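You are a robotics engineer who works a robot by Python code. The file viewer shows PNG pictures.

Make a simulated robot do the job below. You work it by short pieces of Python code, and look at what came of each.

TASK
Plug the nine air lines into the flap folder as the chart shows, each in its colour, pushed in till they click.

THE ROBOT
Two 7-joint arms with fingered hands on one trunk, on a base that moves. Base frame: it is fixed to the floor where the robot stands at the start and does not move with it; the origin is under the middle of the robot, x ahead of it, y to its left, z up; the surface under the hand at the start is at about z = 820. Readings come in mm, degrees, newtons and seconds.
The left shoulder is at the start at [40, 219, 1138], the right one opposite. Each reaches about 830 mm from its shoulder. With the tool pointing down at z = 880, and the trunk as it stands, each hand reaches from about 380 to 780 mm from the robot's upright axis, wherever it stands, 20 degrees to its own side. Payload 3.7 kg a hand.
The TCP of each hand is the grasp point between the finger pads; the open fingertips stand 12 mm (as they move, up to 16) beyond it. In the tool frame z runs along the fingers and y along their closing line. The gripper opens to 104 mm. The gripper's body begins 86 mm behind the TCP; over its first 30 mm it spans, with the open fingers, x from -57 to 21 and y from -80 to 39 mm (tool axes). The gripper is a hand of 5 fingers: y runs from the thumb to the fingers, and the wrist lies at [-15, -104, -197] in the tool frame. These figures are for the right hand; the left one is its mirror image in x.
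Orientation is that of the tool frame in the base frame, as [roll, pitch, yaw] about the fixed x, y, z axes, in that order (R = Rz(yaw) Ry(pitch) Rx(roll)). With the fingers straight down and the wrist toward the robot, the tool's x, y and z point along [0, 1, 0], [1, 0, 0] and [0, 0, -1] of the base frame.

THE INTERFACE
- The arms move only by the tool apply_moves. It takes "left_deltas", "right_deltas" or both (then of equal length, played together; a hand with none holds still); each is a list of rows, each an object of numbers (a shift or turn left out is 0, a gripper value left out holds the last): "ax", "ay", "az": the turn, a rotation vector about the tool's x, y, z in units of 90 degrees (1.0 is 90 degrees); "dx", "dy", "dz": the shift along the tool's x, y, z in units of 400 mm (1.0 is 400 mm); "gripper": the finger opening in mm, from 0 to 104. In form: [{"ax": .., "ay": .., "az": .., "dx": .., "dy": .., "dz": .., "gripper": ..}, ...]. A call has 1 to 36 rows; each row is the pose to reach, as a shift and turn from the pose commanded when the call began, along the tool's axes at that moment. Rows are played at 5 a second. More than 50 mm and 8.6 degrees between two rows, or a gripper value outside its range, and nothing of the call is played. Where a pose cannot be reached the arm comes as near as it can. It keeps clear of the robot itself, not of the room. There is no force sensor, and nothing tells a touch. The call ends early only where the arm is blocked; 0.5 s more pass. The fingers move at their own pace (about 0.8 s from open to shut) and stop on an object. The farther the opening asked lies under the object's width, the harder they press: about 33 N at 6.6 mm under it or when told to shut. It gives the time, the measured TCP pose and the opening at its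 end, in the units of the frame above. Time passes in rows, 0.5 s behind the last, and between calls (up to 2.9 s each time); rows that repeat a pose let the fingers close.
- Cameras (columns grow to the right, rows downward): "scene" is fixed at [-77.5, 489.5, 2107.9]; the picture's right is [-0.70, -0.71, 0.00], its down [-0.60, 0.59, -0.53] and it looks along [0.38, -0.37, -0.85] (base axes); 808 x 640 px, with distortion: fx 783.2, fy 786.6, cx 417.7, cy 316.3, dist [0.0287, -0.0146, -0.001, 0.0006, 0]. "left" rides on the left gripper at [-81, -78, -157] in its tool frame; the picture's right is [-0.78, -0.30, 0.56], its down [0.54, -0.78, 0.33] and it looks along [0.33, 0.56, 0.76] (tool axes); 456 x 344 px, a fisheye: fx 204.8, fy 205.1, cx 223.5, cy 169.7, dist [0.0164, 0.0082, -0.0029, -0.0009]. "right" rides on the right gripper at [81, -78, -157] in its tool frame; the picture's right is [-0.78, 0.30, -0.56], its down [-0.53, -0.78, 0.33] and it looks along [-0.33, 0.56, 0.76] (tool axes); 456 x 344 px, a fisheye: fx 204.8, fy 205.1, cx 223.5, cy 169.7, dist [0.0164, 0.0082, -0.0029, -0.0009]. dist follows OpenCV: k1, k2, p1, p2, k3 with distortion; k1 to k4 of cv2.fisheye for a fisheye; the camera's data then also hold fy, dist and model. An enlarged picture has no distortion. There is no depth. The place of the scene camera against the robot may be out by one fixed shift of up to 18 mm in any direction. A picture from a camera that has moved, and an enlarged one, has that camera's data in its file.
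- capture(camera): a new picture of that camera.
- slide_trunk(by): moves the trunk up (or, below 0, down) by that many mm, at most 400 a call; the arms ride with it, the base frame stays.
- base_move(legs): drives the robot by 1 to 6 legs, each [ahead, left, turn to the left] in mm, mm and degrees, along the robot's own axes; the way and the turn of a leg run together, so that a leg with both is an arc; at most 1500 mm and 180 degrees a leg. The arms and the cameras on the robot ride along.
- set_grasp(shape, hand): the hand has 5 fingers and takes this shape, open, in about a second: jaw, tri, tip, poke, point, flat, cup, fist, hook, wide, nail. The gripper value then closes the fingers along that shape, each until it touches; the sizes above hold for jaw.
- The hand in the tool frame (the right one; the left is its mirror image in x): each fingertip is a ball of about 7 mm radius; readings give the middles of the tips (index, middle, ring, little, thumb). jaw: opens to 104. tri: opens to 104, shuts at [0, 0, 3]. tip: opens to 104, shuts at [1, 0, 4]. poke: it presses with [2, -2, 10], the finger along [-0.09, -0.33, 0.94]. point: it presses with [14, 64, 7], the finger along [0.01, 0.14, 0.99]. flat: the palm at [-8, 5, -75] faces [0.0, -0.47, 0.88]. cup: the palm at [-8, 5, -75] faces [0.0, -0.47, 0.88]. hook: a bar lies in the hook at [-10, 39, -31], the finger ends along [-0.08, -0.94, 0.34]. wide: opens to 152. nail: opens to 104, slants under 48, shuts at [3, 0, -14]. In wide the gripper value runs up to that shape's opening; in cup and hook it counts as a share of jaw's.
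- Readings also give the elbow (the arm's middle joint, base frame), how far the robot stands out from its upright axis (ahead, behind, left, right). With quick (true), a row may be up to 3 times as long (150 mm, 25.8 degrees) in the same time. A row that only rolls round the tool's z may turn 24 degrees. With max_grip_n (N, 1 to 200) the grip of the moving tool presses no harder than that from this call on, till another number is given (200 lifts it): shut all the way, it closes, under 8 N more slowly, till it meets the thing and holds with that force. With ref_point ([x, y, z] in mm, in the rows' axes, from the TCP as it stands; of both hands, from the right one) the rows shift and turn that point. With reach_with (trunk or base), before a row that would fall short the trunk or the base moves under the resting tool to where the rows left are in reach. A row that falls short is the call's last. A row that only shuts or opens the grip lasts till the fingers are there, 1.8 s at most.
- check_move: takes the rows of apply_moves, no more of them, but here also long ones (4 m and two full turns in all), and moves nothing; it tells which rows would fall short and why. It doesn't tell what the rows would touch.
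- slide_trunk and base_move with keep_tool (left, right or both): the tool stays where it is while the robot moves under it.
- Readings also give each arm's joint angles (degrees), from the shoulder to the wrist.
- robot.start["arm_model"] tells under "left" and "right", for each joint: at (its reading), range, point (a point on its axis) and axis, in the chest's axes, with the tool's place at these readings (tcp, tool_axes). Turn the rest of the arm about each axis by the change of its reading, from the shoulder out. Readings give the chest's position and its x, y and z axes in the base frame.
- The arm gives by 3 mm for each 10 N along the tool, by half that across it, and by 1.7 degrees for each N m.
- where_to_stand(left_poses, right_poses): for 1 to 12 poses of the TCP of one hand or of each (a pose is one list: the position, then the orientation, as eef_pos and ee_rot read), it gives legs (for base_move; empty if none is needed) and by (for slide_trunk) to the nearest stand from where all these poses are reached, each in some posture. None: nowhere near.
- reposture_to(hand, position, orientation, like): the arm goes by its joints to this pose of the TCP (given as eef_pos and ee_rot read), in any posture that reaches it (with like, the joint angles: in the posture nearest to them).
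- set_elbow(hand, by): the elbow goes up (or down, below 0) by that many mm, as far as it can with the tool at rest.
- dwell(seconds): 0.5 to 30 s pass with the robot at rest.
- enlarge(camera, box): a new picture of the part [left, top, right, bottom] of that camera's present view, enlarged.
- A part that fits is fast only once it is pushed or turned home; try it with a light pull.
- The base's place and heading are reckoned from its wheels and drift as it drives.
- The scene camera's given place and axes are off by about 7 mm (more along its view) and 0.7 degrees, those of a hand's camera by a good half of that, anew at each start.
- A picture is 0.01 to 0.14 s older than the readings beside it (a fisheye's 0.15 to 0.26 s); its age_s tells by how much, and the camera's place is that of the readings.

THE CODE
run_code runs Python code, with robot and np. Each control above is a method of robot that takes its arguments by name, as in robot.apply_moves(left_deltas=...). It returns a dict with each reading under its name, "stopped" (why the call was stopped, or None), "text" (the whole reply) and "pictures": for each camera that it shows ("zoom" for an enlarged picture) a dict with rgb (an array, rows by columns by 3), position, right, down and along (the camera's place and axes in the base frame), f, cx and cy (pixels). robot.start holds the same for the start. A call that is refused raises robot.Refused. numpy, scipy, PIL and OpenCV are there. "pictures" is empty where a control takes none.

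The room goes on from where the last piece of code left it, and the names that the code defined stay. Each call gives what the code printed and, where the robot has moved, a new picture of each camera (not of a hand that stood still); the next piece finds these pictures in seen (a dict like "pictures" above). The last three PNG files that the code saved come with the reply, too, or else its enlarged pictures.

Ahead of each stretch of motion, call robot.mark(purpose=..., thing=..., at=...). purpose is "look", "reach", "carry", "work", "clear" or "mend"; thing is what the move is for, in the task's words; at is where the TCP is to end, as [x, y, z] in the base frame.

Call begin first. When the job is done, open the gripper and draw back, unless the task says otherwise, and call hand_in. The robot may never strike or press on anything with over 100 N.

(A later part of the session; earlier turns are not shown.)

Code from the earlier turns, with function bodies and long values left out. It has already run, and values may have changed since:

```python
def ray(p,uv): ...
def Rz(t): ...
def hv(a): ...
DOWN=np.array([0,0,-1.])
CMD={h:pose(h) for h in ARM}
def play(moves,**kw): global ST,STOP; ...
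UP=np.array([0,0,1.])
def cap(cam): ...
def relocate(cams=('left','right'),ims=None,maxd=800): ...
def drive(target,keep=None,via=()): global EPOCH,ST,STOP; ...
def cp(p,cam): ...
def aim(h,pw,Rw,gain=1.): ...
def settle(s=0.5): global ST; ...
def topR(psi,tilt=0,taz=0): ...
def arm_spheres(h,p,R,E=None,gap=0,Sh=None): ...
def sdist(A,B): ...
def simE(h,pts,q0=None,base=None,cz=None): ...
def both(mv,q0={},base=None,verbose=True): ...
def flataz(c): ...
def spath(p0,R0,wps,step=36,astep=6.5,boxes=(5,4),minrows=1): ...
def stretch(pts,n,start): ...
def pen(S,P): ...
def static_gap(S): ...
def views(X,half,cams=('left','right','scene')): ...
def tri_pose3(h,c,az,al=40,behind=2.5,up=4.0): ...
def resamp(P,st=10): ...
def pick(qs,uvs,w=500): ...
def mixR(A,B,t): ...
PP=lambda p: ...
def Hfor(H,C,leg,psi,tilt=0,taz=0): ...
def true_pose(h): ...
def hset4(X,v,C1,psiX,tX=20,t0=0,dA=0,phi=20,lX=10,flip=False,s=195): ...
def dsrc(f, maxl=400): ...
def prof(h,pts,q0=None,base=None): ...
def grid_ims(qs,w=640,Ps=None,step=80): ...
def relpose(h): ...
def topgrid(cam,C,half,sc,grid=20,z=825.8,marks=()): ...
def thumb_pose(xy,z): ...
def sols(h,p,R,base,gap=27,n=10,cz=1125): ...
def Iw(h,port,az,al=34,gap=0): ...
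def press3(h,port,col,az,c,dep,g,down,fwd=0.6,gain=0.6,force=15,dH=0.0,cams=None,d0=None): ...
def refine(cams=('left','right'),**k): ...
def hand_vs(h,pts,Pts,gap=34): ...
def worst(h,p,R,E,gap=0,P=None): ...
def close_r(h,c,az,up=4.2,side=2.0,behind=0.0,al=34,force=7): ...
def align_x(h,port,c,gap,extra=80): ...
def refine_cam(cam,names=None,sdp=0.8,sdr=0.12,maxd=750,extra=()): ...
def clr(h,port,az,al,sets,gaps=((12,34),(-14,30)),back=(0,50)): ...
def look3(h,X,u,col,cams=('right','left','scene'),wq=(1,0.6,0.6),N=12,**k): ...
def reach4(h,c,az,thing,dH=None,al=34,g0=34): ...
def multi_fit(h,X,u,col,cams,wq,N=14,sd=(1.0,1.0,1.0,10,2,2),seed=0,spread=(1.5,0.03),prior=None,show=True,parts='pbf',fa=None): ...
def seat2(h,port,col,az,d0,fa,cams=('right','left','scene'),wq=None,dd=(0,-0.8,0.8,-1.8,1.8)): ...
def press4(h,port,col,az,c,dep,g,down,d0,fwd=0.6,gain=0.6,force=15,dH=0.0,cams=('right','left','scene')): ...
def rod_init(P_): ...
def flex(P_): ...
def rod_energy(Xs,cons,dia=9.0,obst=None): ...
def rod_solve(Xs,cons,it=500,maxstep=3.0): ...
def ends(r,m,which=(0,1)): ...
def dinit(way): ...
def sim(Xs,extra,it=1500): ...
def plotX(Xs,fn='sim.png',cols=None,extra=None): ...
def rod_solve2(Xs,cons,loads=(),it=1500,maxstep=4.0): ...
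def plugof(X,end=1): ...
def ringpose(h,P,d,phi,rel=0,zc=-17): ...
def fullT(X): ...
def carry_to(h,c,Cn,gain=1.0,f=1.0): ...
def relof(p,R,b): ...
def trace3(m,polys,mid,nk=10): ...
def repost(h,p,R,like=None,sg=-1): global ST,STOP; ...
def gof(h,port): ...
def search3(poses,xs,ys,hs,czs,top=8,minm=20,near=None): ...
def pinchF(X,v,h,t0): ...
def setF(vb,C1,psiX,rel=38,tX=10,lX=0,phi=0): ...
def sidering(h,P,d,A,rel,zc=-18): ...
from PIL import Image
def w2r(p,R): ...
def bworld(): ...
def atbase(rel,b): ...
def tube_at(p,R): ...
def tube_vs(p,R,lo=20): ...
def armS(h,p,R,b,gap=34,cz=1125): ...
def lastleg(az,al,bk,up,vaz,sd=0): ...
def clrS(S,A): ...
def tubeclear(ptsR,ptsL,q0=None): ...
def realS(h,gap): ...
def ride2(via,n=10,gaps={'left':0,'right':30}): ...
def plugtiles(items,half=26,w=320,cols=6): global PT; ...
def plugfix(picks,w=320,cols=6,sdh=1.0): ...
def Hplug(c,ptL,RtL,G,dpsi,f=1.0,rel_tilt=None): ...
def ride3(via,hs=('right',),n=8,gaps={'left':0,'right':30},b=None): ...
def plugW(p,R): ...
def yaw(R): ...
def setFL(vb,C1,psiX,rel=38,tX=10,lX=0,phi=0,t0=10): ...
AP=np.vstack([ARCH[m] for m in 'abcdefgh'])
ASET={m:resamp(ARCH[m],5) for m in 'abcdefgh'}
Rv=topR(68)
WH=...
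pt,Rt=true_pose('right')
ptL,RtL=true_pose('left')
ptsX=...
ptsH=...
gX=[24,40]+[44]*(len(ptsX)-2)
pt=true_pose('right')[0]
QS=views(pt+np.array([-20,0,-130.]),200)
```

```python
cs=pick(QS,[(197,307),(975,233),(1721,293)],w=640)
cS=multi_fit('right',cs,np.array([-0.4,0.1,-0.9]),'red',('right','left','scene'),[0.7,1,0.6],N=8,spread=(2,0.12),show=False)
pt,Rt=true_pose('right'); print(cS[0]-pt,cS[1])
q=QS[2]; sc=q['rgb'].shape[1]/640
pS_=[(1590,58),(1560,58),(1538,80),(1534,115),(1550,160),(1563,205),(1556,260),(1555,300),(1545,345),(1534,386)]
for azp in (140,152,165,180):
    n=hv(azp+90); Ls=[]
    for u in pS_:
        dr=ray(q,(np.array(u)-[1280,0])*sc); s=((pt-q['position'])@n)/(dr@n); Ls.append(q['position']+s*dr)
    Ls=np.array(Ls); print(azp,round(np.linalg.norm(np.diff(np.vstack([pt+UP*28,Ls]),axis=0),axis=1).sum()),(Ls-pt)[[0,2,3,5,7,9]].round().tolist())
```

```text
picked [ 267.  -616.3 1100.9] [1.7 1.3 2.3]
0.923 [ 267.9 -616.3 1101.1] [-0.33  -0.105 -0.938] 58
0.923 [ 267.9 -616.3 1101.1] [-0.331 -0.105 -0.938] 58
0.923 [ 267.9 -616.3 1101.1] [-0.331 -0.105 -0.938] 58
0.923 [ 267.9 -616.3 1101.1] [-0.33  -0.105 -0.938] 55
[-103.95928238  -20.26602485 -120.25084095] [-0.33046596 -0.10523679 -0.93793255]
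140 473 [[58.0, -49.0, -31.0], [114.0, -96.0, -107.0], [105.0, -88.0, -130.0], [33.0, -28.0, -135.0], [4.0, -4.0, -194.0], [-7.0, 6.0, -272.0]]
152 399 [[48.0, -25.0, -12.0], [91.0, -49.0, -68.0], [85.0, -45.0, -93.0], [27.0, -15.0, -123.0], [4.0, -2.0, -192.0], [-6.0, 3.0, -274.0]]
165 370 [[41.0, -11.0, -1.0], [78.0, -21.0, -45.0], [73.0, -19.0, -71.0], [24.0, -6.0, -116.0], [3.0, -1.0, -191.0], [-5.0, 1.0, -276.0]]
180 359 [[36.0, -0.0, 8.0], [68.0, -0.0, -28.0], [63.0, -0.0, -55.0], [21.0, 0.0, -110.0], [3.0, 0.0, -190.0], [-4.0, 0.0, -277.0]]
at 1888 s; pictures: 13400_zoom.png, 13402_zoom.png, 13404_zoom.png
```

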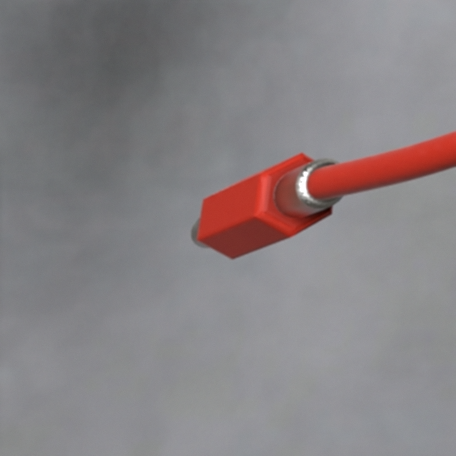

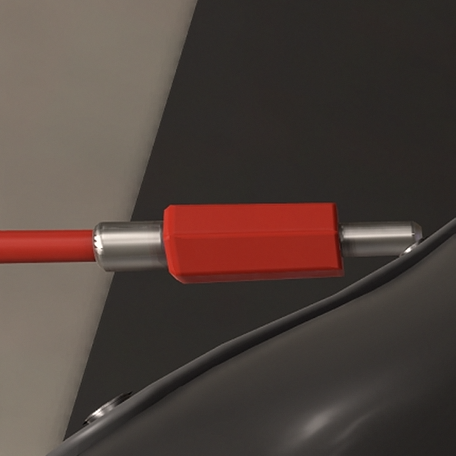

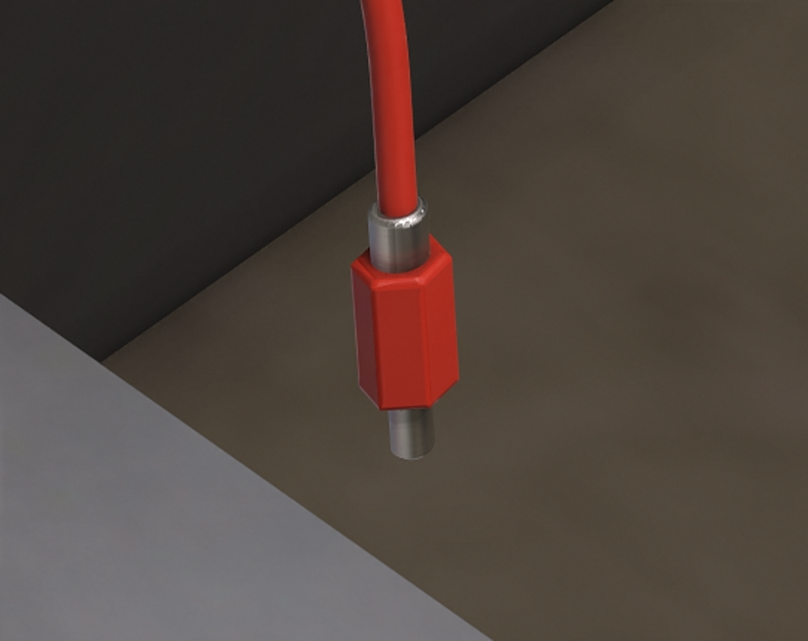

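```python
RH0=Rt; PSI0=np.degrees(np.arctan2(Rt[1,1],Rt[0,1])); OFF={'long':np.array([-10,12,-264.]),'short':cS[0]-pt}
longleg=np.array([[0,0,28],[36,0,15],[66,0,-22],[60,3,-52],[20,6,-105],[0,10,-180],[-10,12,-264],[-11,13,-291]],float)
s_=OFF['short']; shortleg=np.array([s_+27*cS[1],s_,s_-50*cS[1]+[2,0,0],[-68,-6,-22],[-40,0,15]])
TCrel=resamp(np.vstack([shortleg,longleg]),8); nS=int(np.argmax(TCrel[:,2])); print(PSI0,len(TCrel),nS)
dsrc(static_gap)
KP=PP('P'); KA=PP('AIR')
for az in (90,100,110,120,130,140):
    o=[]
    for gp in (16,-14):
        _,p_,R_=Iw('left','P',az,al=38,gap=gp); S=arm_spheres('left',p_,R_,None,30); o.append((round(-pen(S,ASET['a']).max()),round(-pen(S,AP).max()),round(static_gap(S))))
    r2=[]
    for psi in (-60,-45,-30,-15,0,15):
        p,R=Hfor('right',KP+UP*43,'long',psi); T=tube_at(p,R); _,p_,R_=Iw('left','P',az,al=38,gap=16); S=arm_spheres('left',p_,R_,None,30)
        r2.append(round(-pen(S,T[:nS]).max()))
    print(az,o,r2,(p_-R_@np.array([-15,104,197])).round())
for psi in (-60,-45,-30,-15,0,15):
    o=[]
    for gp in (16,-14):
        p,R=Hfor('right',KP+UP*(27+gp),'long',psi); T=tube_at(p,R)
        o.append([{m:round(np.linalg.norm(TT[:,None]-ASET[m][None],axis=2).min()) for m in 'ace'} for TT in (T[:nS],T[nS:])])
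    print(psi,p.round(),o)
```

```text
61.839412759161085 75 28
static_gap (S)
  np .array 540 35.0 l2 ()/1 ->k; np .hypot np .maximum np .linalg .norm S None None s2 None 2 s2 t2 [] k - 1 ('axis',) ()/2 20 - 0 ()/2 np .maximum S None None s2 2 t2 [] 907 - 0 ()/2 ()/2 S None None s2 3 t2 [] - ->gk;
  637 S None None s2 1 t2 [] 150 - 0.11325301204819277 * + ->xb; np .array l0 (-264, 0, 140) list_extend ()/1 np .hypot 264 140 ()/2 / ->('n', 'S'); None None s2 0 t2 [] xb - n 0 [] * S None None s2 2 t2 [] 823 - n 2 [] * + ->dch;
  np .hypot np .hypot np .maximum dch 0 ()/2 np .maximum S None None s2 2 t2 [] 1090 - 0 ()/2 0.8 * ()/2 np .maximum np .abs S None None s2 1 t2 [] 57 + ()/1 212 - 0 ()/2 ()/2 S None None s2 3 t2 [] - ->gc;
  min gk .min ()/0 gc .min ()/0 ()/2 RET
90 [(45, 37, 50), (65, 37, 28)] [1, 28, 36, 45, 55, 63] [ 581.   67. 1066.]
100 [(41, 34, 55), (62, 33, 33)] [-15, 10, 32, 38, 49, 57] [ 553.   83. 1066.]
110 [(37, 30, 57), (59, 29, 39)] [-19, -7, 19, 33, 42, 53] [ 524.   94. 1066.]
120 [(33, 24, 62), (55, 23, 45)] [-8, -19, 1, 28, 36, 45] [ 492.   99. 1066.]
130 [(29, 18, 69), (51, 16, 54)] [9, -15, -15, 10, 32, 38] [ 461.   99. 1066.]
140 [(24, 9, 76), (46, 7, 64)] [27, 0, -19, -7, 19, 33] [ 429.   93. 1066.]
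-60 [ 462.  -85. 1161.] [[{'a': 88, 'c': 164, 'e': 155}, {'a': 27, 'c': 52, 'e': 35}], [{'a': 82, 'c': 144, 'e': 143}, {'a': 23, 'c': 34, 'e': 28}]]
-45 [ 463.  -89. 1161.] [[{'a': 73, 'c': 159, 'e': 147}, {'a': 32, 'c': 51, 'e': 34}], [{'a': 67, 'c': 143, 'e': 137}, {'a': 28, 'c': 34, 'e': 26}]]
-30 [ 465.  -92. 1161.] [[{'a': 54, 'c': 149, 'e': 132}, {'a': 37, 'c': 53, 'e': 34}], [{'a': 50, 'c': 141, 'e': 124}, {'a': 34, 'c': 38, 'e': 27}]]
-15 [ 468.  -95. 1161.] [[{'a': 34, 'c': 137, 'e': 112}, {'a': 41, 'c': 57, 'e': 35}], [{'a': 31, 'c': 129, 'e': 106}, {'a': 40, 'c': 46, 'e': 28}]]
0 [ 471.  -97. 1161.] [[{'a': 11, 'c': 121, 'e': 89}, {'a': 46, 'c': 62, 'e': 37}], [{'a': 11, 'c': 113, 'e': 85}, {'a': 46, 'c': 56, 'e': 30}]]
15 [ 475.  -98. 1161.] [[{'a': 12, 'c': 100, 'e': 64}, {'a': 50, 'c': 68, 'e': 38}], [{'a': 8, 'c': 93, 'e': 62}, {'a': 52, 'c': 66, 'e': 34}]]
at 1888 s; pictures: none, as the robot has not moved
```

```python
pP,RP=Hfor('right',KP+UP*43,'long',-20)
cS_P=(pP+Rz(np.radians(-20-PSI0))@OFF['short'],Rz(np.radians(-20-PSI0))@cS[1])
poses=[('right',pP,RP),('right',pP-UP*30,RP)]
for dpsi in (0,):
    pA,RA_=Hplug(cS_P,pP,RP,KA+UP*45,dpsi,0.8); print(pA.round(),RA_[:,2].round(2)); poses+=[('right',pA,RA_),('right',pA-UP*30,RA_)]
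    S=arm_spheres('right',pA-UP*30,RA_,None,0); print({m:round(-pen(S,ASET[m]).max()) for m in 'abce'},round(static_gap(S)))
    for az in (90,110,130,150):
        _,p_,R_=Iw('left','AIR',az,al=36,gap=-12); S2=arm_spheres('left',p_,R_,None,30); print(az,round(sdist(S,S2)[0]),round(-pen(S2,AP).max()),round(static_gap(S2)))
for port,az in (('P',90),('P',110),('AIR',110),('AIR',140)):
    poses.append(Iw('left',port,az,al=37,gap=0))
o=search3(poses,range(-120,81,40),range(-50,351,50),range(-60,16,15),(1125,1200),top=8,minm=12)
```

```text
[ 481.  -34. 1074.] [ 0.12 -0.25 -0.96]
{'a': 20, 'b': 91, 'c': 89, 'e': 83} 144
90 94 74 21
110 89 53 29
130 83 43 34
150 75 33 42
   ((-40, 200, -30, 1125), [33, 35, 29, 29, 29, 47, 44, 27], [181, 154, 69, 45, 63, 53, 75, 47])
   ((0, 150, -15, 1125), [33, 35, 34, 33, 28, 42, 42, 27], [181, 154, 69, 45, 63, 53, 75, 47])
   ((0, 250, -30, 1125), [41, 42, 39, 39, 33, 48, 45, 26], [181, 154, 69, 45, 63, 53, 75, 47])
   ((0, 200, -30, 1200), [43, 44, 33, 33, 29, 50, 44, 25], [181, 154, 69, 45, 63, 53, 75, 47])
   ((40, 150, -15, 1200), [35, 32, 26, 25, 28, 44, 45, 25], [181, 154, 69, 45, 63, 53, 75, 47])
   ((40, 200, -15, 1125), [30, 32, 27, 25, 27, 37, 44, 25], [181, 154, 69, 45, 63, 53, 75, 47])
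   ((40, 250, -30, 1200), [43, 44, 35, 35, 32, 48, 41, 25], [181, 154, 69, 45, 63, 53, 75, 47])
   ((0, 250, -30, 1200), [45, 44, 39, 39, 24, 45, 50, 31], [181, 154, 69, 45, 63, 53, 75, 47])
at 1888 s; pictures: none, as the robot has not moved
```

```python
STAND=(-20,200,-28); SB=np.array(STAND,float); VIA=[(-450,-500,0),(-450,170,0)]
ride2(VIA,gaps={'left':40,'right':0})
robot.mark(purpose='carry',thing='red air line',at=[136,59,1221])
drive(VIA[1],via=VIA[:1]); ims=[]; relocate(ims=ims); print(bworld())
plugtiles([('right',p) for p in ('K1','K2','L1','L2','M1','M2','N1','N2','AIR','P','1B','2B')])
```

```text
(-450, -500, 0) {'left': [131, 140, 150, 162, 172, 184, 195, 209, 223, 238], 'right': [338, 335, 334, 334, 335, 338, 343, 349, 354, 358], 'tube': [250, 257, 262, 263, 267, 273, 276, 276, 279, 283]}
(-450, 170, 0) {'left': [238, 214, 202, 197, 215, 214, 214, 234, 237, 259], 'right': [358, 306, 258, 220, 198, 192, 185, 188, 205, 225], 'tube': [283, 212, 142, 83, 66, 78, 86, 83, 103, 101]}
legs [[-206.7, 172.0, -15.2], [0.0, 670.0, 0.0]] now [-451.2  161.2   -1.2] stopped None t 1893.7 [('left', [-23.0, 164.0, 987.0]), ('right', [135.0, 34.0, 1220.0])]
drift [-5.57 10.06  0.8 ] n [('left', 3), ('right', 0)] rms 0.34
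drift [-3.51  5.14  1.22] n [('left', 3), ('right', 3)] rms 1.77
[-454.70763402  166.34199966    0.024598  ]
at 1900 s; pictures: scene, right, left, t.png
```

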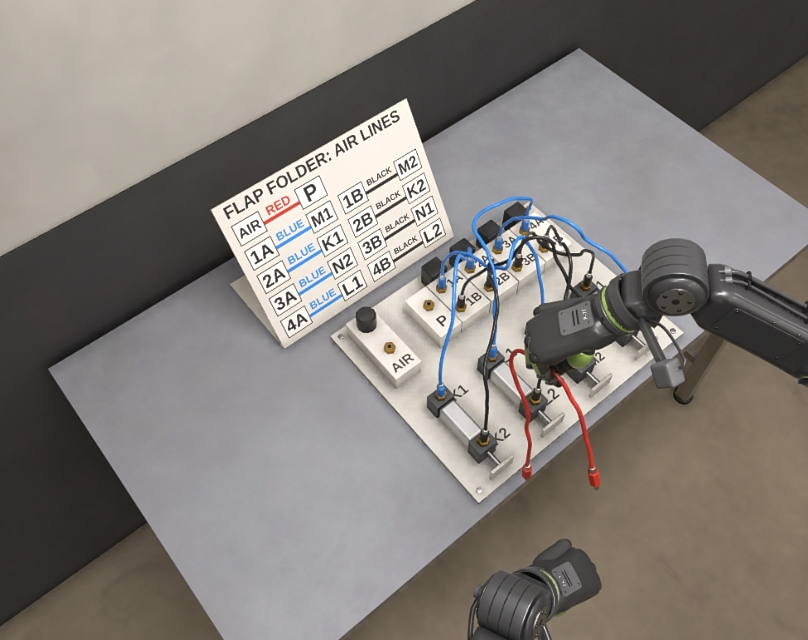

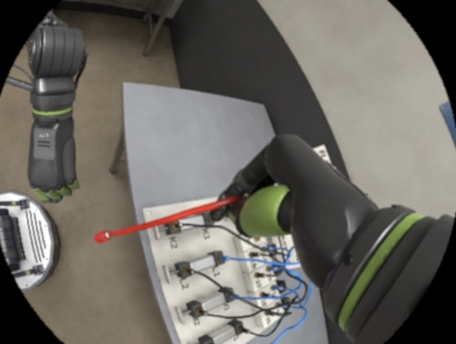

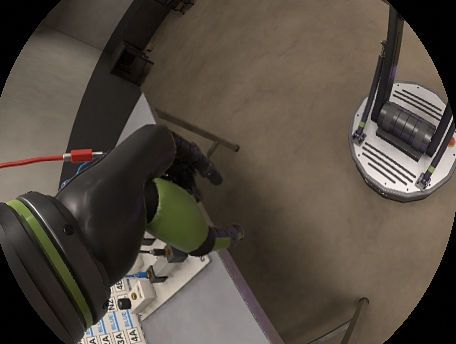

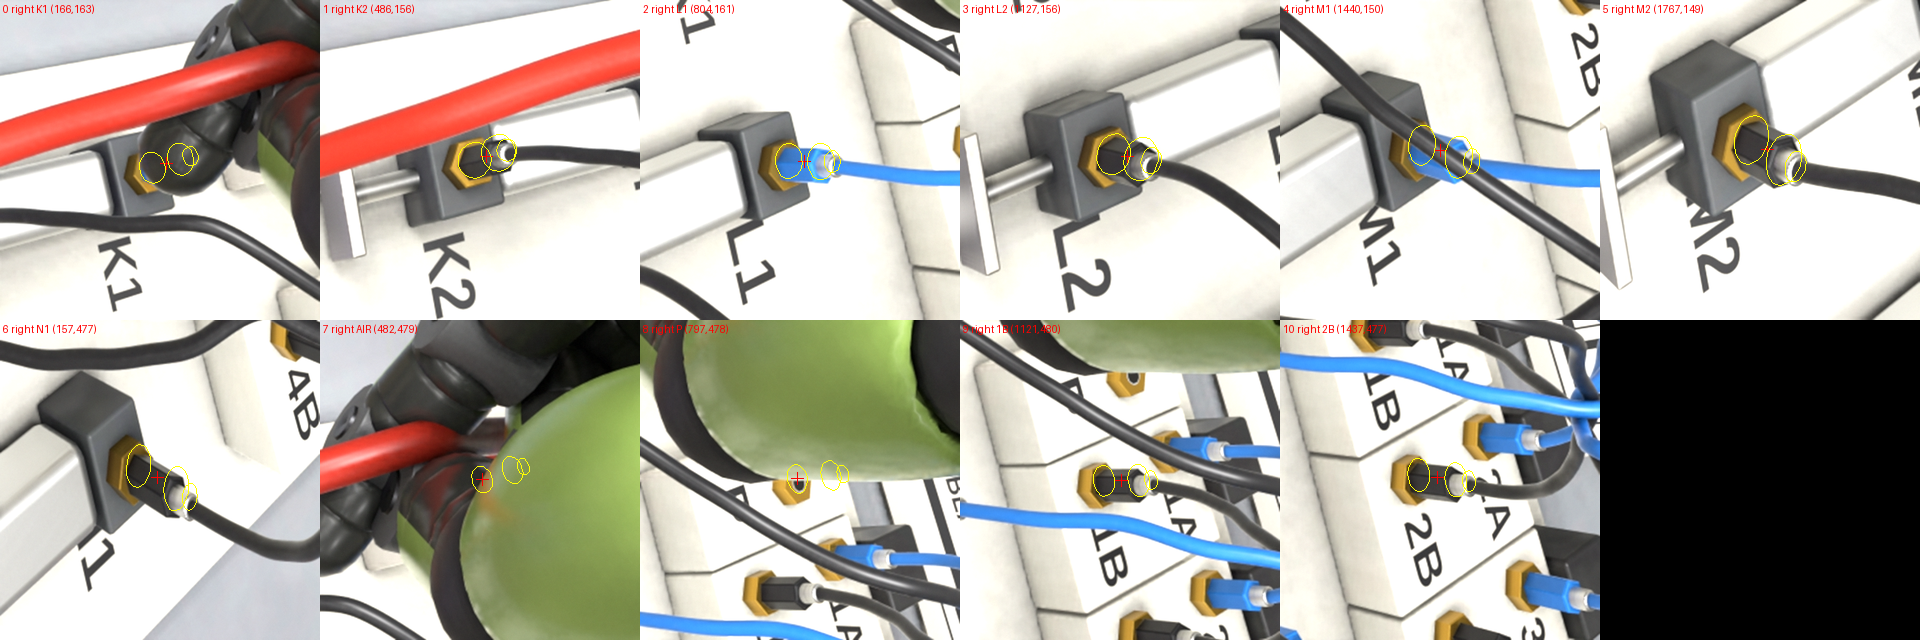

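```python
q1=QS[2]; d1=ray(q1,(np.array([1534,386])-[1280,0])*q1['rgb'].shape[1]/640); o1=Rt.T@(q1['position']-pt); d1=Rt.T@d1
refine(('right',)); pt2,Rt2=true_pose('right'); q2=cp(cap('scene'),'scene'); d2=Rt2.T@ray(q2,(527,472)); o2=Rt2.T@(q2['position']-pt2)
A_=sum(np.eye(3)-np.outer(d,d) for d in (d1,d2)); b_=sum((np.eye(3)-np.outer(d,d))@o for d,o in ((d1,o1),(d2,o2))); xl=np.linalg.solve(A_,b_)
print(Rt@xl,[np.linalg.norm(np.cross(xl-o,d)).round(1) for d,o in ((d1,o1),(d2,o2))])
OFF['long']=Rt@xl; longleg[-2]=OFF['long']; longleg[-1]=OFF['long']+[0,0,-27]; longleg[-3]=0.5*(longleg[-4]+longleg[-2])+[-3,0,0]; TCrel=resamp(np.vstack([shortleg,longleg]),8)
bw=bworld()
pP,RP=Hfor('right',KP+UP*(27+16+30)+np.array([0,12,0]),'long',-20)
_,p_,RL=Iw('left','P',100,al=38,gap=16); pLw=p_+75*hv(100)+55*UP
tR=aim('right',*atbase(relof(pP,RP,SB),bw)); tL=aim('left',*atbase(relof(pLw,RL,SB),bw)); print(pP,tR[0],tL[0])
ptsR=spath(*CMD['right'],[tR],step=12,astep=3)
pc,Rc=CMD['left']; ptsL=spath(pc,Rc,[(0.5*(pc+tL[0])+np.array([0,25,0]),mixR(Rc,tL[1],0.6)),tL],step=20,astep=5)
n=max(len(ptsL),len(ptsR)); ptsL=stretch(ptsL,n,CMD['left']); ptsR=stretch(ptsR,n,CMD['right']); both({'left':ptsL,'right':ptsR})
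O=simE('left',ptsL); print([round(-pen(arm_spheres('left',a[0],a[1],o[1],50),tube_at(*b)).max()) for a,b,o in zip(ptsL,ptsR,O)])
```

```text
right fix [ 0.78  0.27 -1.42 -0.07  0.    0.23] ['K2', 'L2', 'M2'] worst 0.07
[  -9.59149597    4.47387914 -273.4326478 ] [np.float64(3.5), np.float64(3.5)]
[ 474.21017063  -80.67464452 1230.54213853] [ 117.09902187  133.47337816 1229.30573102] [ 72.91616921 194.80346031 985.38302542]
left 20 rows; min margin 34 end 34 jump 7 q [78, 40, -72, 86, 130, -63, -125] elbow [-151.  565. 1074.]
right 20 rows; min margin 27 end 29 jump 4 q [139, 7, -118, 60, 118, -71, 39] elbow [-202.  -81. 1357.]
  arms gap 164 at row 19 spheres [19, 5] end 164
[75, 75, 74, 72, 68, 64, 59, 53, 47, 40, 32, 23, 16, 12, 6, 0, -2, -2, -2, -2]
at 1901 s; pictures: 13452_zoom.png, 13453_zoom.png, 13454_zoom.png
```

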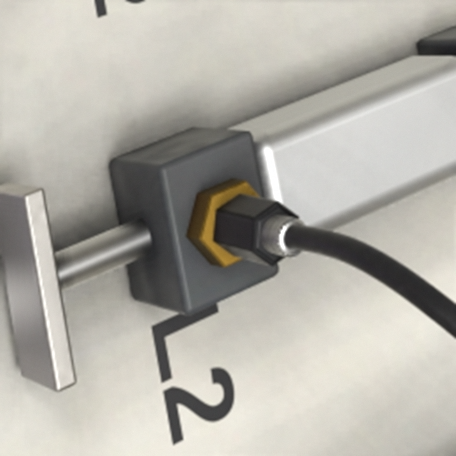

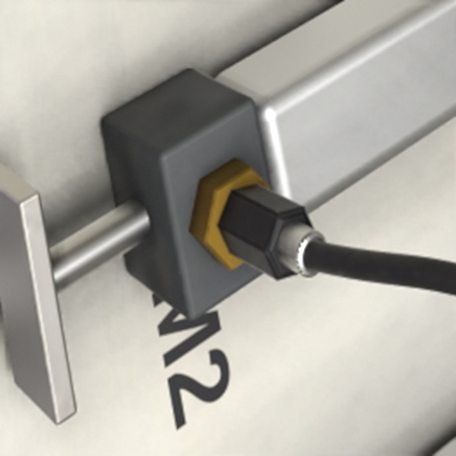

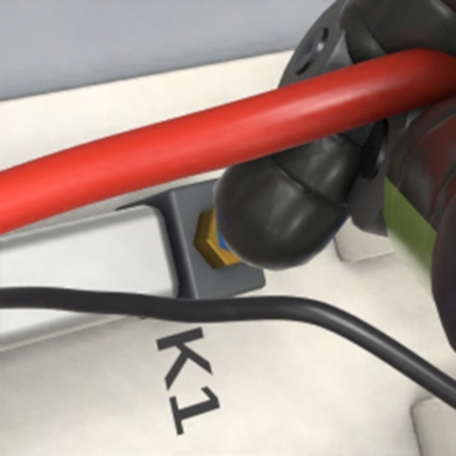

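```python
T_=tube_at(pP,RP)
for az,bk,up in ((100,75,20),(95,75,20),(90,75,25),(95,60,20),(95,100,15)):
    _,p_,RL=Iw('left','P',az,al=38,gap=16); pw=p_+bk*hv(az)+up*UP; S=arm_spheres('left',pw,RL,None,34); print(az,bk,up,round(-pen(S,T_).max()),round(static_gap(S)),round((S[:,2]-S[:,3]).min()))
_,p_,RL=Iw('left','P',95,al=38,gap=16); pLw=p_+68*hv(95)+20*UP
tL=aim('left',*atbase(relof(pLw,RL,SB),bw))
ptsR=spath(*CMD['right'],[tR],step=12,astep=3)
pc,Rc=CMD['left']; ptsL=spath(pc,Rc,[(0.5*(pc+tL[0])+np.array([0,25,-8]),mixR(Rc,tL[1],0.6)),tL],step=20,astep=5)
n=max(len(ptsL),len(ptsR)); ptsL=stretch(ptsL,n,CMD['left']); ptsR=stretch(ptsR,n,CMD['right']); both({'left':ptsL,'right':ptsR})
O=simE('left',ptsL); cl_=[round(-pen(arm_spheres('left',a[0],a[1],o[1],40),tube_at(*b)).max()) for a,b,o in zip(ptsL,ptsR,O)]; print(cl_)
if min(cl_)>20:
    robot.mark(purpose='carry',thing='red air line',at=tR[0].tolist())
    r=robot.set_grasp(shape='tri',hand='left'); ST=r
    play({'left':(ptsL,list(np.r_[np.linspace(90,34,8),[34]*(n-8)])),'right':(ptsR,None)})
    ride2([(-130,245,-5),STAND],gaps={'left':34,'right':0})
```

```text
100 75 20 26 54 943
95 75 20 32 51 943
90 75 25 31 53 948
95 60 20 29 55 943
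95 100 15 45 41 938
left 20 rows; min margin 32 end 32 jump 8 q [75, 36, -73, 78, 132, -68, -135] elbow [-142.  547. 1060.]
right 20 rows; min margin 27 end 29 jump 4 q [139, 7, -118, 60, 118, -71, 39] elbow [-202.  -81. 1357.]
  arms gap 190 at row 19 spheres [19, 5] end 190
[75, 75, 74, 73, 70, 67, 64, 59, 55, 51, 45, 39, 34, 31, 30, 30, 30, 30, 30, 30]
t 1906.6 stopped None
left [ 80.5 193.4 950.4] err [-1.8  0.7  0. ] [-0.1  0.5  0.1] gap 35.5 tips [-8.4, 23.7, 4.1] [0.6, -24.9, 3.6] q [64, 32, -52, 79, 116, -78, -127] elbow [-144.7, 529.2, 1007.3] cz 1121.4
right [ 116.3  134.3 1228.9] err [-0.8  0.8 -0.4] [-0.2  0.2 -0.1] gap 0.0 tips [4.0, -9.7, -2.3] [-6.5, 7.8, -4.1] q [135, 9, -108, 60, 109, -76, 41] elbow [-187.5, -91.6, 1340.8] cz 1121.4
(-130, 245, -5) {'left': [210, 194, 178, 166, 161, 163, 173, 180, 183, 192], 'right': [276, 261, 251, 246, 237, 228, 223, 222, 226, 233], 'tube': [166, 146, 134, 130, 137, 151, 148, 154, 167, 186]}
(-20, 200, -28) {'left': [192, 167, 145, 123, 103, 85, 72, 64, 58, 59], 'right': [233, 211, 191, 172, 156, 142, 133, 127, 125, 127], 'tube': [186, 166, 145, 124, 105, 86, 71, 58, 49, 45]}
at 1907 s; pictures: scene, right, left
```

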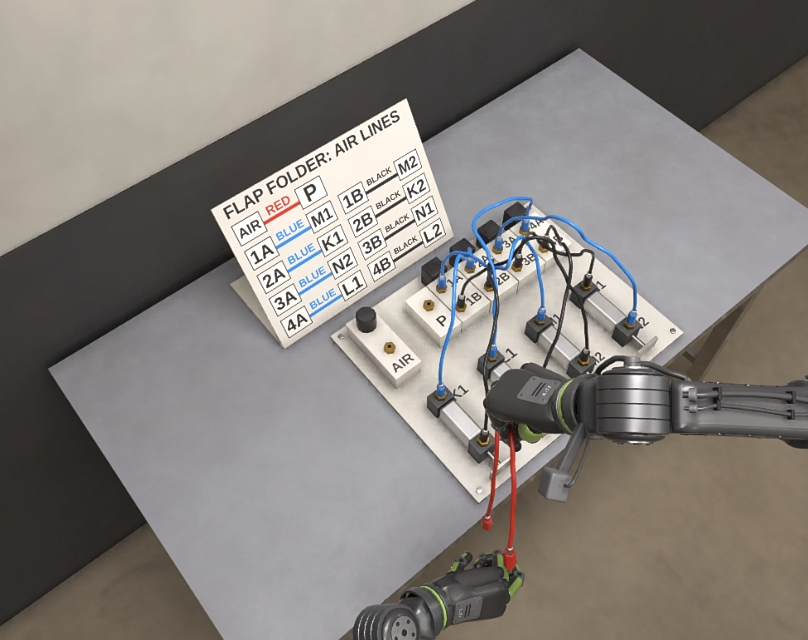

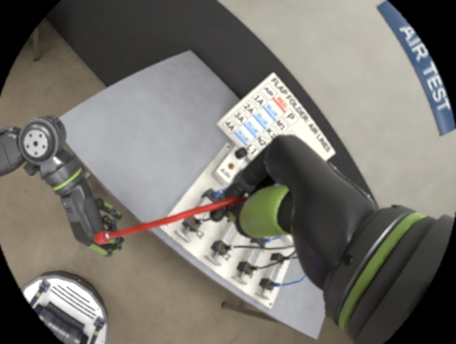

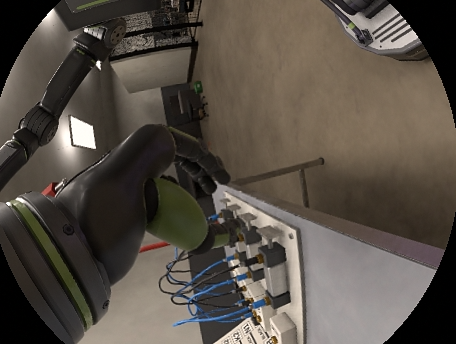

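```python
via=[(-190,215,-8)]
ride2(via+[STAND],gaps={'left':34,'right':0})
b0=np.array(ST['robot x, y, heading'],float); S=realS('left',34); b=bworld(); sg_=[]
for g_ in via+[STAND]:
    for t in np.linspace(0,1,8):
        bb=b+(np.array(g_,float)-b)*t; S2=S.copy(); S2[:,:3]=(S[:,:3]-np.r_[b0[:2],0])@Rz(np.radians(bb[2]-b0[2])).T+np.r_[bb[:2],0]; sg_.append(round(static_gap(S2)))
    b=np.array(g_,float)
print(sg_)
if min(sg_)>30:
    robot.mark(purpose='carry',thing='red air line',at=pP.tolist())
    drive(STAND,via=via); settle(1.0); ims=[]; relocate(ims=ims); refine(('left','right')); print(bworld(),true_pose('right')[0],true_pose('left')[0])
    Xg=tube_at(*true_pose('right'))[-4]; QS=views(Xg,50); Image.fromarray(grid_ims(QS)).save('t.png')
```

```text
(-190, 215, -8) {'left': [210, 191, 174, 156, 142, 133, 129, 131, 137, 130], 'right': [276, 261, 248, 238, 231, 218, 206, 196, 189, 185], 'tube': [166, 145, 127, 114, 107, 108, 117, 107, 102, 104]}
(-20, 200, -28) {'left': [130, 108, 88, 73, 59, 48, 44, 45, 49, 59], 'right': [185, 169, 155, 142, 132, 125, 122, 121, 123, 127], 'tube': [104, 90, 80, 69, 56, 46, 40, 38, 39, 45]}
[453, 416, 380, 344, 309, 274, 242, 210, 210, 175, 141, 110, 83, 62, 52, 52]
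legs [[260.9, 66.7, -8.1], [167.2, 38.5, -20.0]] now [-21.6 188.1 -29.8] stopped None t 1920.2 [('left', [459.0, -39.0, 951.0]), ('right', [464.0, -107.0, 1229.0])]
drift [ 0.25 14.19  0.96] n [('left', 7), ('right', 5)] rms 1.15
drift [ 0.23 14.22  0.97] n [('left', 7), ('right', 5)] rms 1.12
left fix [-0.66  0.64  0.2   0.07 -0.05  0.32] ['AIR', 'P', 'K1', '1A', '1B', 'L1', '2B'] worst 0.15
right fix [-2.2   0.55 -0.5  -0.02  0.02  0.3 ] ['1B', 'L1', 'M1', '3B', 'M2'] worst 0.19
[-21.36561446 202.31856588 -28.83372522] [ 468.06588473  -82.69017754 1229.43856546] [461.6952409  -14.1135416  951.66910752]
at 1931 s; pictures: scene, right, left, t.png
```

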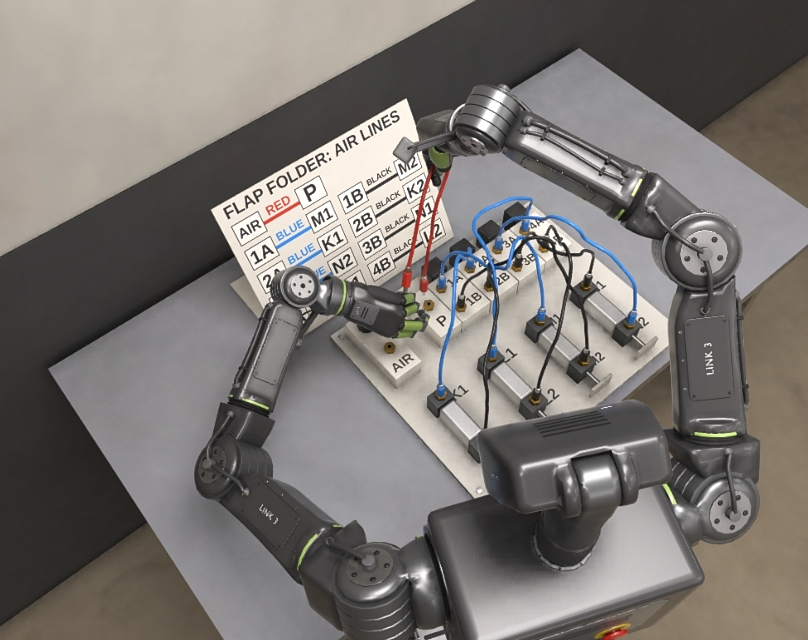

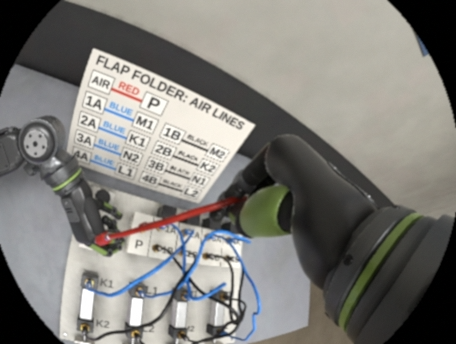

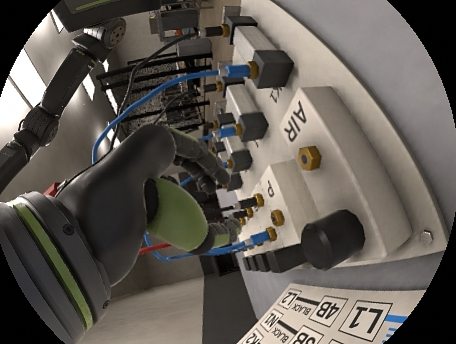

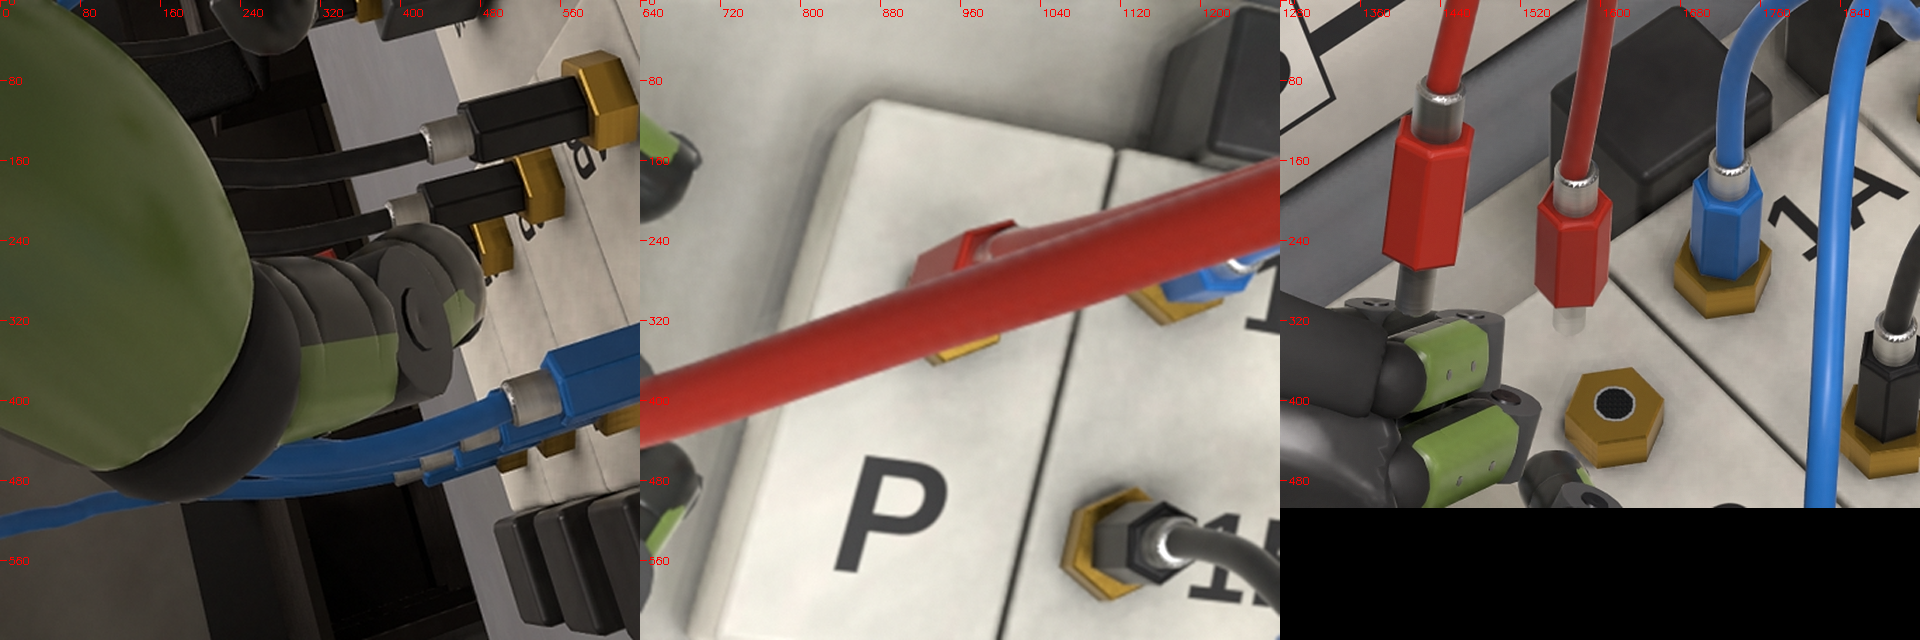

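```python
PORT='P'; AZ=95; AL=38
X0=pick(QS,[None,(978,265),(1573,250)],w=640)
c=look3('left',X0,DOWN,'red',cams=('scene','right'),wq=(1,0.5),N=12,spread=(2,0.06))
print(c[0],c[1],flataz(c),c[0]-true_pose('right')[0])
```

```text
picked [476.6 -68.9 957.2] [0.1 0.1]
right fix [-2.28  0.68 -0.64 -0.04  0.02  0.31] ['1B', 'L1', 'M1', '3B', 'M2'] worst 0.12
0.822 [473.4 -65.5 967. ] [-0.021  0.065 -0.998] 23
0.822 [473.4 -65.5 967. ] [-0.022  0.065 -0.998] 23
0.816 [473.6 -65.7 966.6] [-0.03   0.074 -0.997] 23
0.809 [473.8 -65.9 966. ] [-0.031  0.074 -0.997] 23
axis ahead of the grip 47.3, sideways -6.6, grip above centre -20.8, alpha 33.9 beta 0.8 | tips (up,fwd,side) [[-28.5, -52.3, 30.5], [-13.1, -43.1, 31.0], [-20.0, -47.7, -18.0]]
P tip: forward -19.17 sideways -2.81 height 55.94 | lean forward -3.8 sideways -0.9
[473.36922117 -65.45669323 966.98870344] [-0.02096997  0.06514547 -0.99765542] 22.94113862821143 [   5.35318188   17.13325144 -262.33942609]
at 1931 s; pictures: t.png
```

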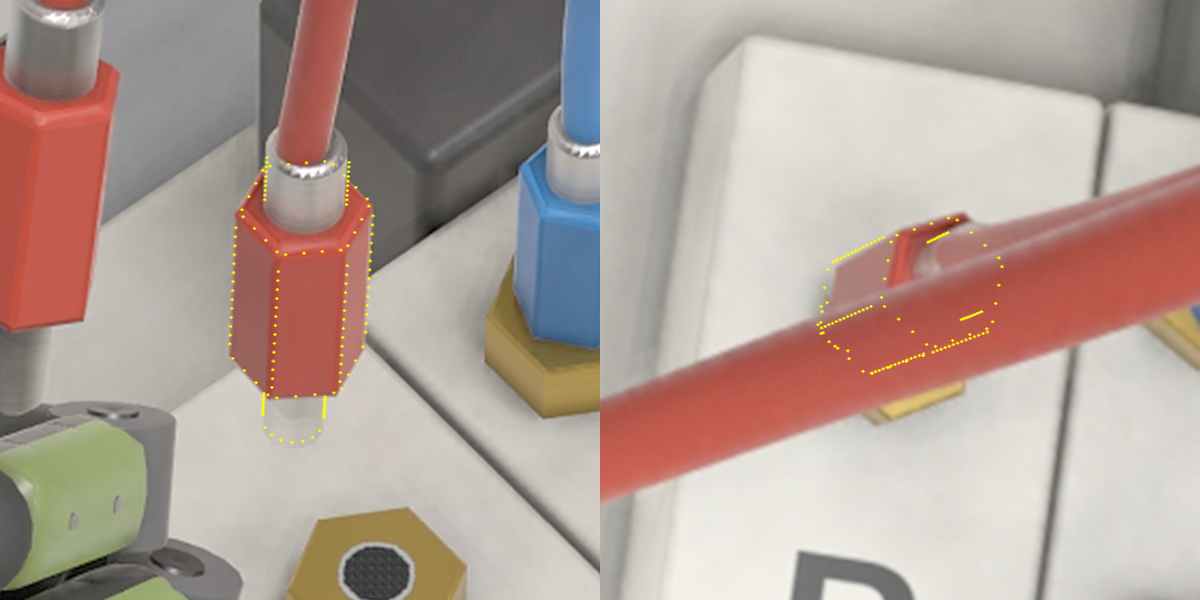

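```python
AZ=108; ptR,RtR=true_pose('right'); C0=np.array([474.8,-67,962.]); dH=KP+UP*48-C0
tR=aim('right',ptR+dH,RtR); cn=(KP+UP*48,c[1])
pw_,Rw_=tri_pose3('left',cn,AZ,38,0.0,3.9); tL=aim('left',pw_+28*hv(AZ)+5*UP,Rw_)
ptsR=spath(*CMD['right'],[tR],step=7,astep=2.5,boxes=(4,4)); ptsL=stretch(spath(*CMD['left'],[tL],step=9,astep=2.5,boxes=(3,3)),len(ptsR),CMD['left'])
both({'left':ptsL,'right':ptsR}); print([round(-pen(arm_spheres('left',a[0],a[1],None,34),tube_at(*b)[:nS]).max()) for a,b in zip(ptsL,ptsR)])
robot.mark(purpose='reach',thing='red plug for P',at=tL[0].tolist())
play({'left':(ptsL,34),'right':(ptsR,None)}); settle(1.5)
c=look3('left',cn[0],cn[1],'red',cams=('left','scene'),wq=(1,0.7),N=16,spread=(3.5,0.05),fa=23)
```

```text
left 11 rows; min margin 37 end 37 jump 3 q [64, 28, -53, 81, 104, -67, -111] elbow [ 418.  345. 1005.]
right 11 rows; min margin 32 end 35 jump 2 q [133, 12, -110, 64, 107, -72, 42] elbow [  88. -176. 1330.]
  arms gap 152 at row 10 spheres [19, 5] end 152
[29, 28, 25, 22, 17, 13, 10, 9, 9, 9, 9]
t 1933.5 stopped None
left [466.3 -76.7 942.8] err [2.1 1.2 0.3] [-0.1 -0.3 -0.1] gap 35.5 tips [-8.4, 23.7, 4.1] [0.6, -24.9, 3.6] q [65, 29, -56, 82, 106, -66, -112] elbow [415.4, 348.2, 1013.8] cz 1121.5
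right [ 463.9 -121.8 1198. ] err [-1.9  1.2 -1.4] [-0.  -0.1  0. ] gap 0.0 tips [4.1, -9.3, -2.5] [-6.5, 7.8, -4.1] q [133, 12, -109, 65, 106, -72, 43] elbow [86.5, -179.8, 1331.4] cz 1121.5
left fix [-0.94  1.05 -0.13  0.11  0.03  0.39] ['AIR', 'P', 'K1', '1A', '1B', 'L1', 'L2'] worst 0.13
1.023 [476.2 -86.6 934.9] [-0.05   0.054 -0.997] 16
1.012 [476.4 -84.  935.5] [-0.048  0.073 -0.996] 16
1.012 [476.3 -85.  935.4] [-0.052  0.008 -0.999] 16
1.011 [476.4 -84.  935.5] [-0.048  0.075 -0.996] 16
axis ahead of the grip 29.9, sideways 2.0, grip above centre 4.5, alpha 37.9 beta 1.9 | tips (up,fwd,side) [[-3.3, -35.4, 21.7], [11.4, -25.2, 22.5], [5.8, -30.3, -26.6]]
P tip: forward 1.74 sideways -3.15 height 23.82 | lean forward -3.8 sideways -1.8
at 1936 s; pictures: scene, right, left, t.png
```

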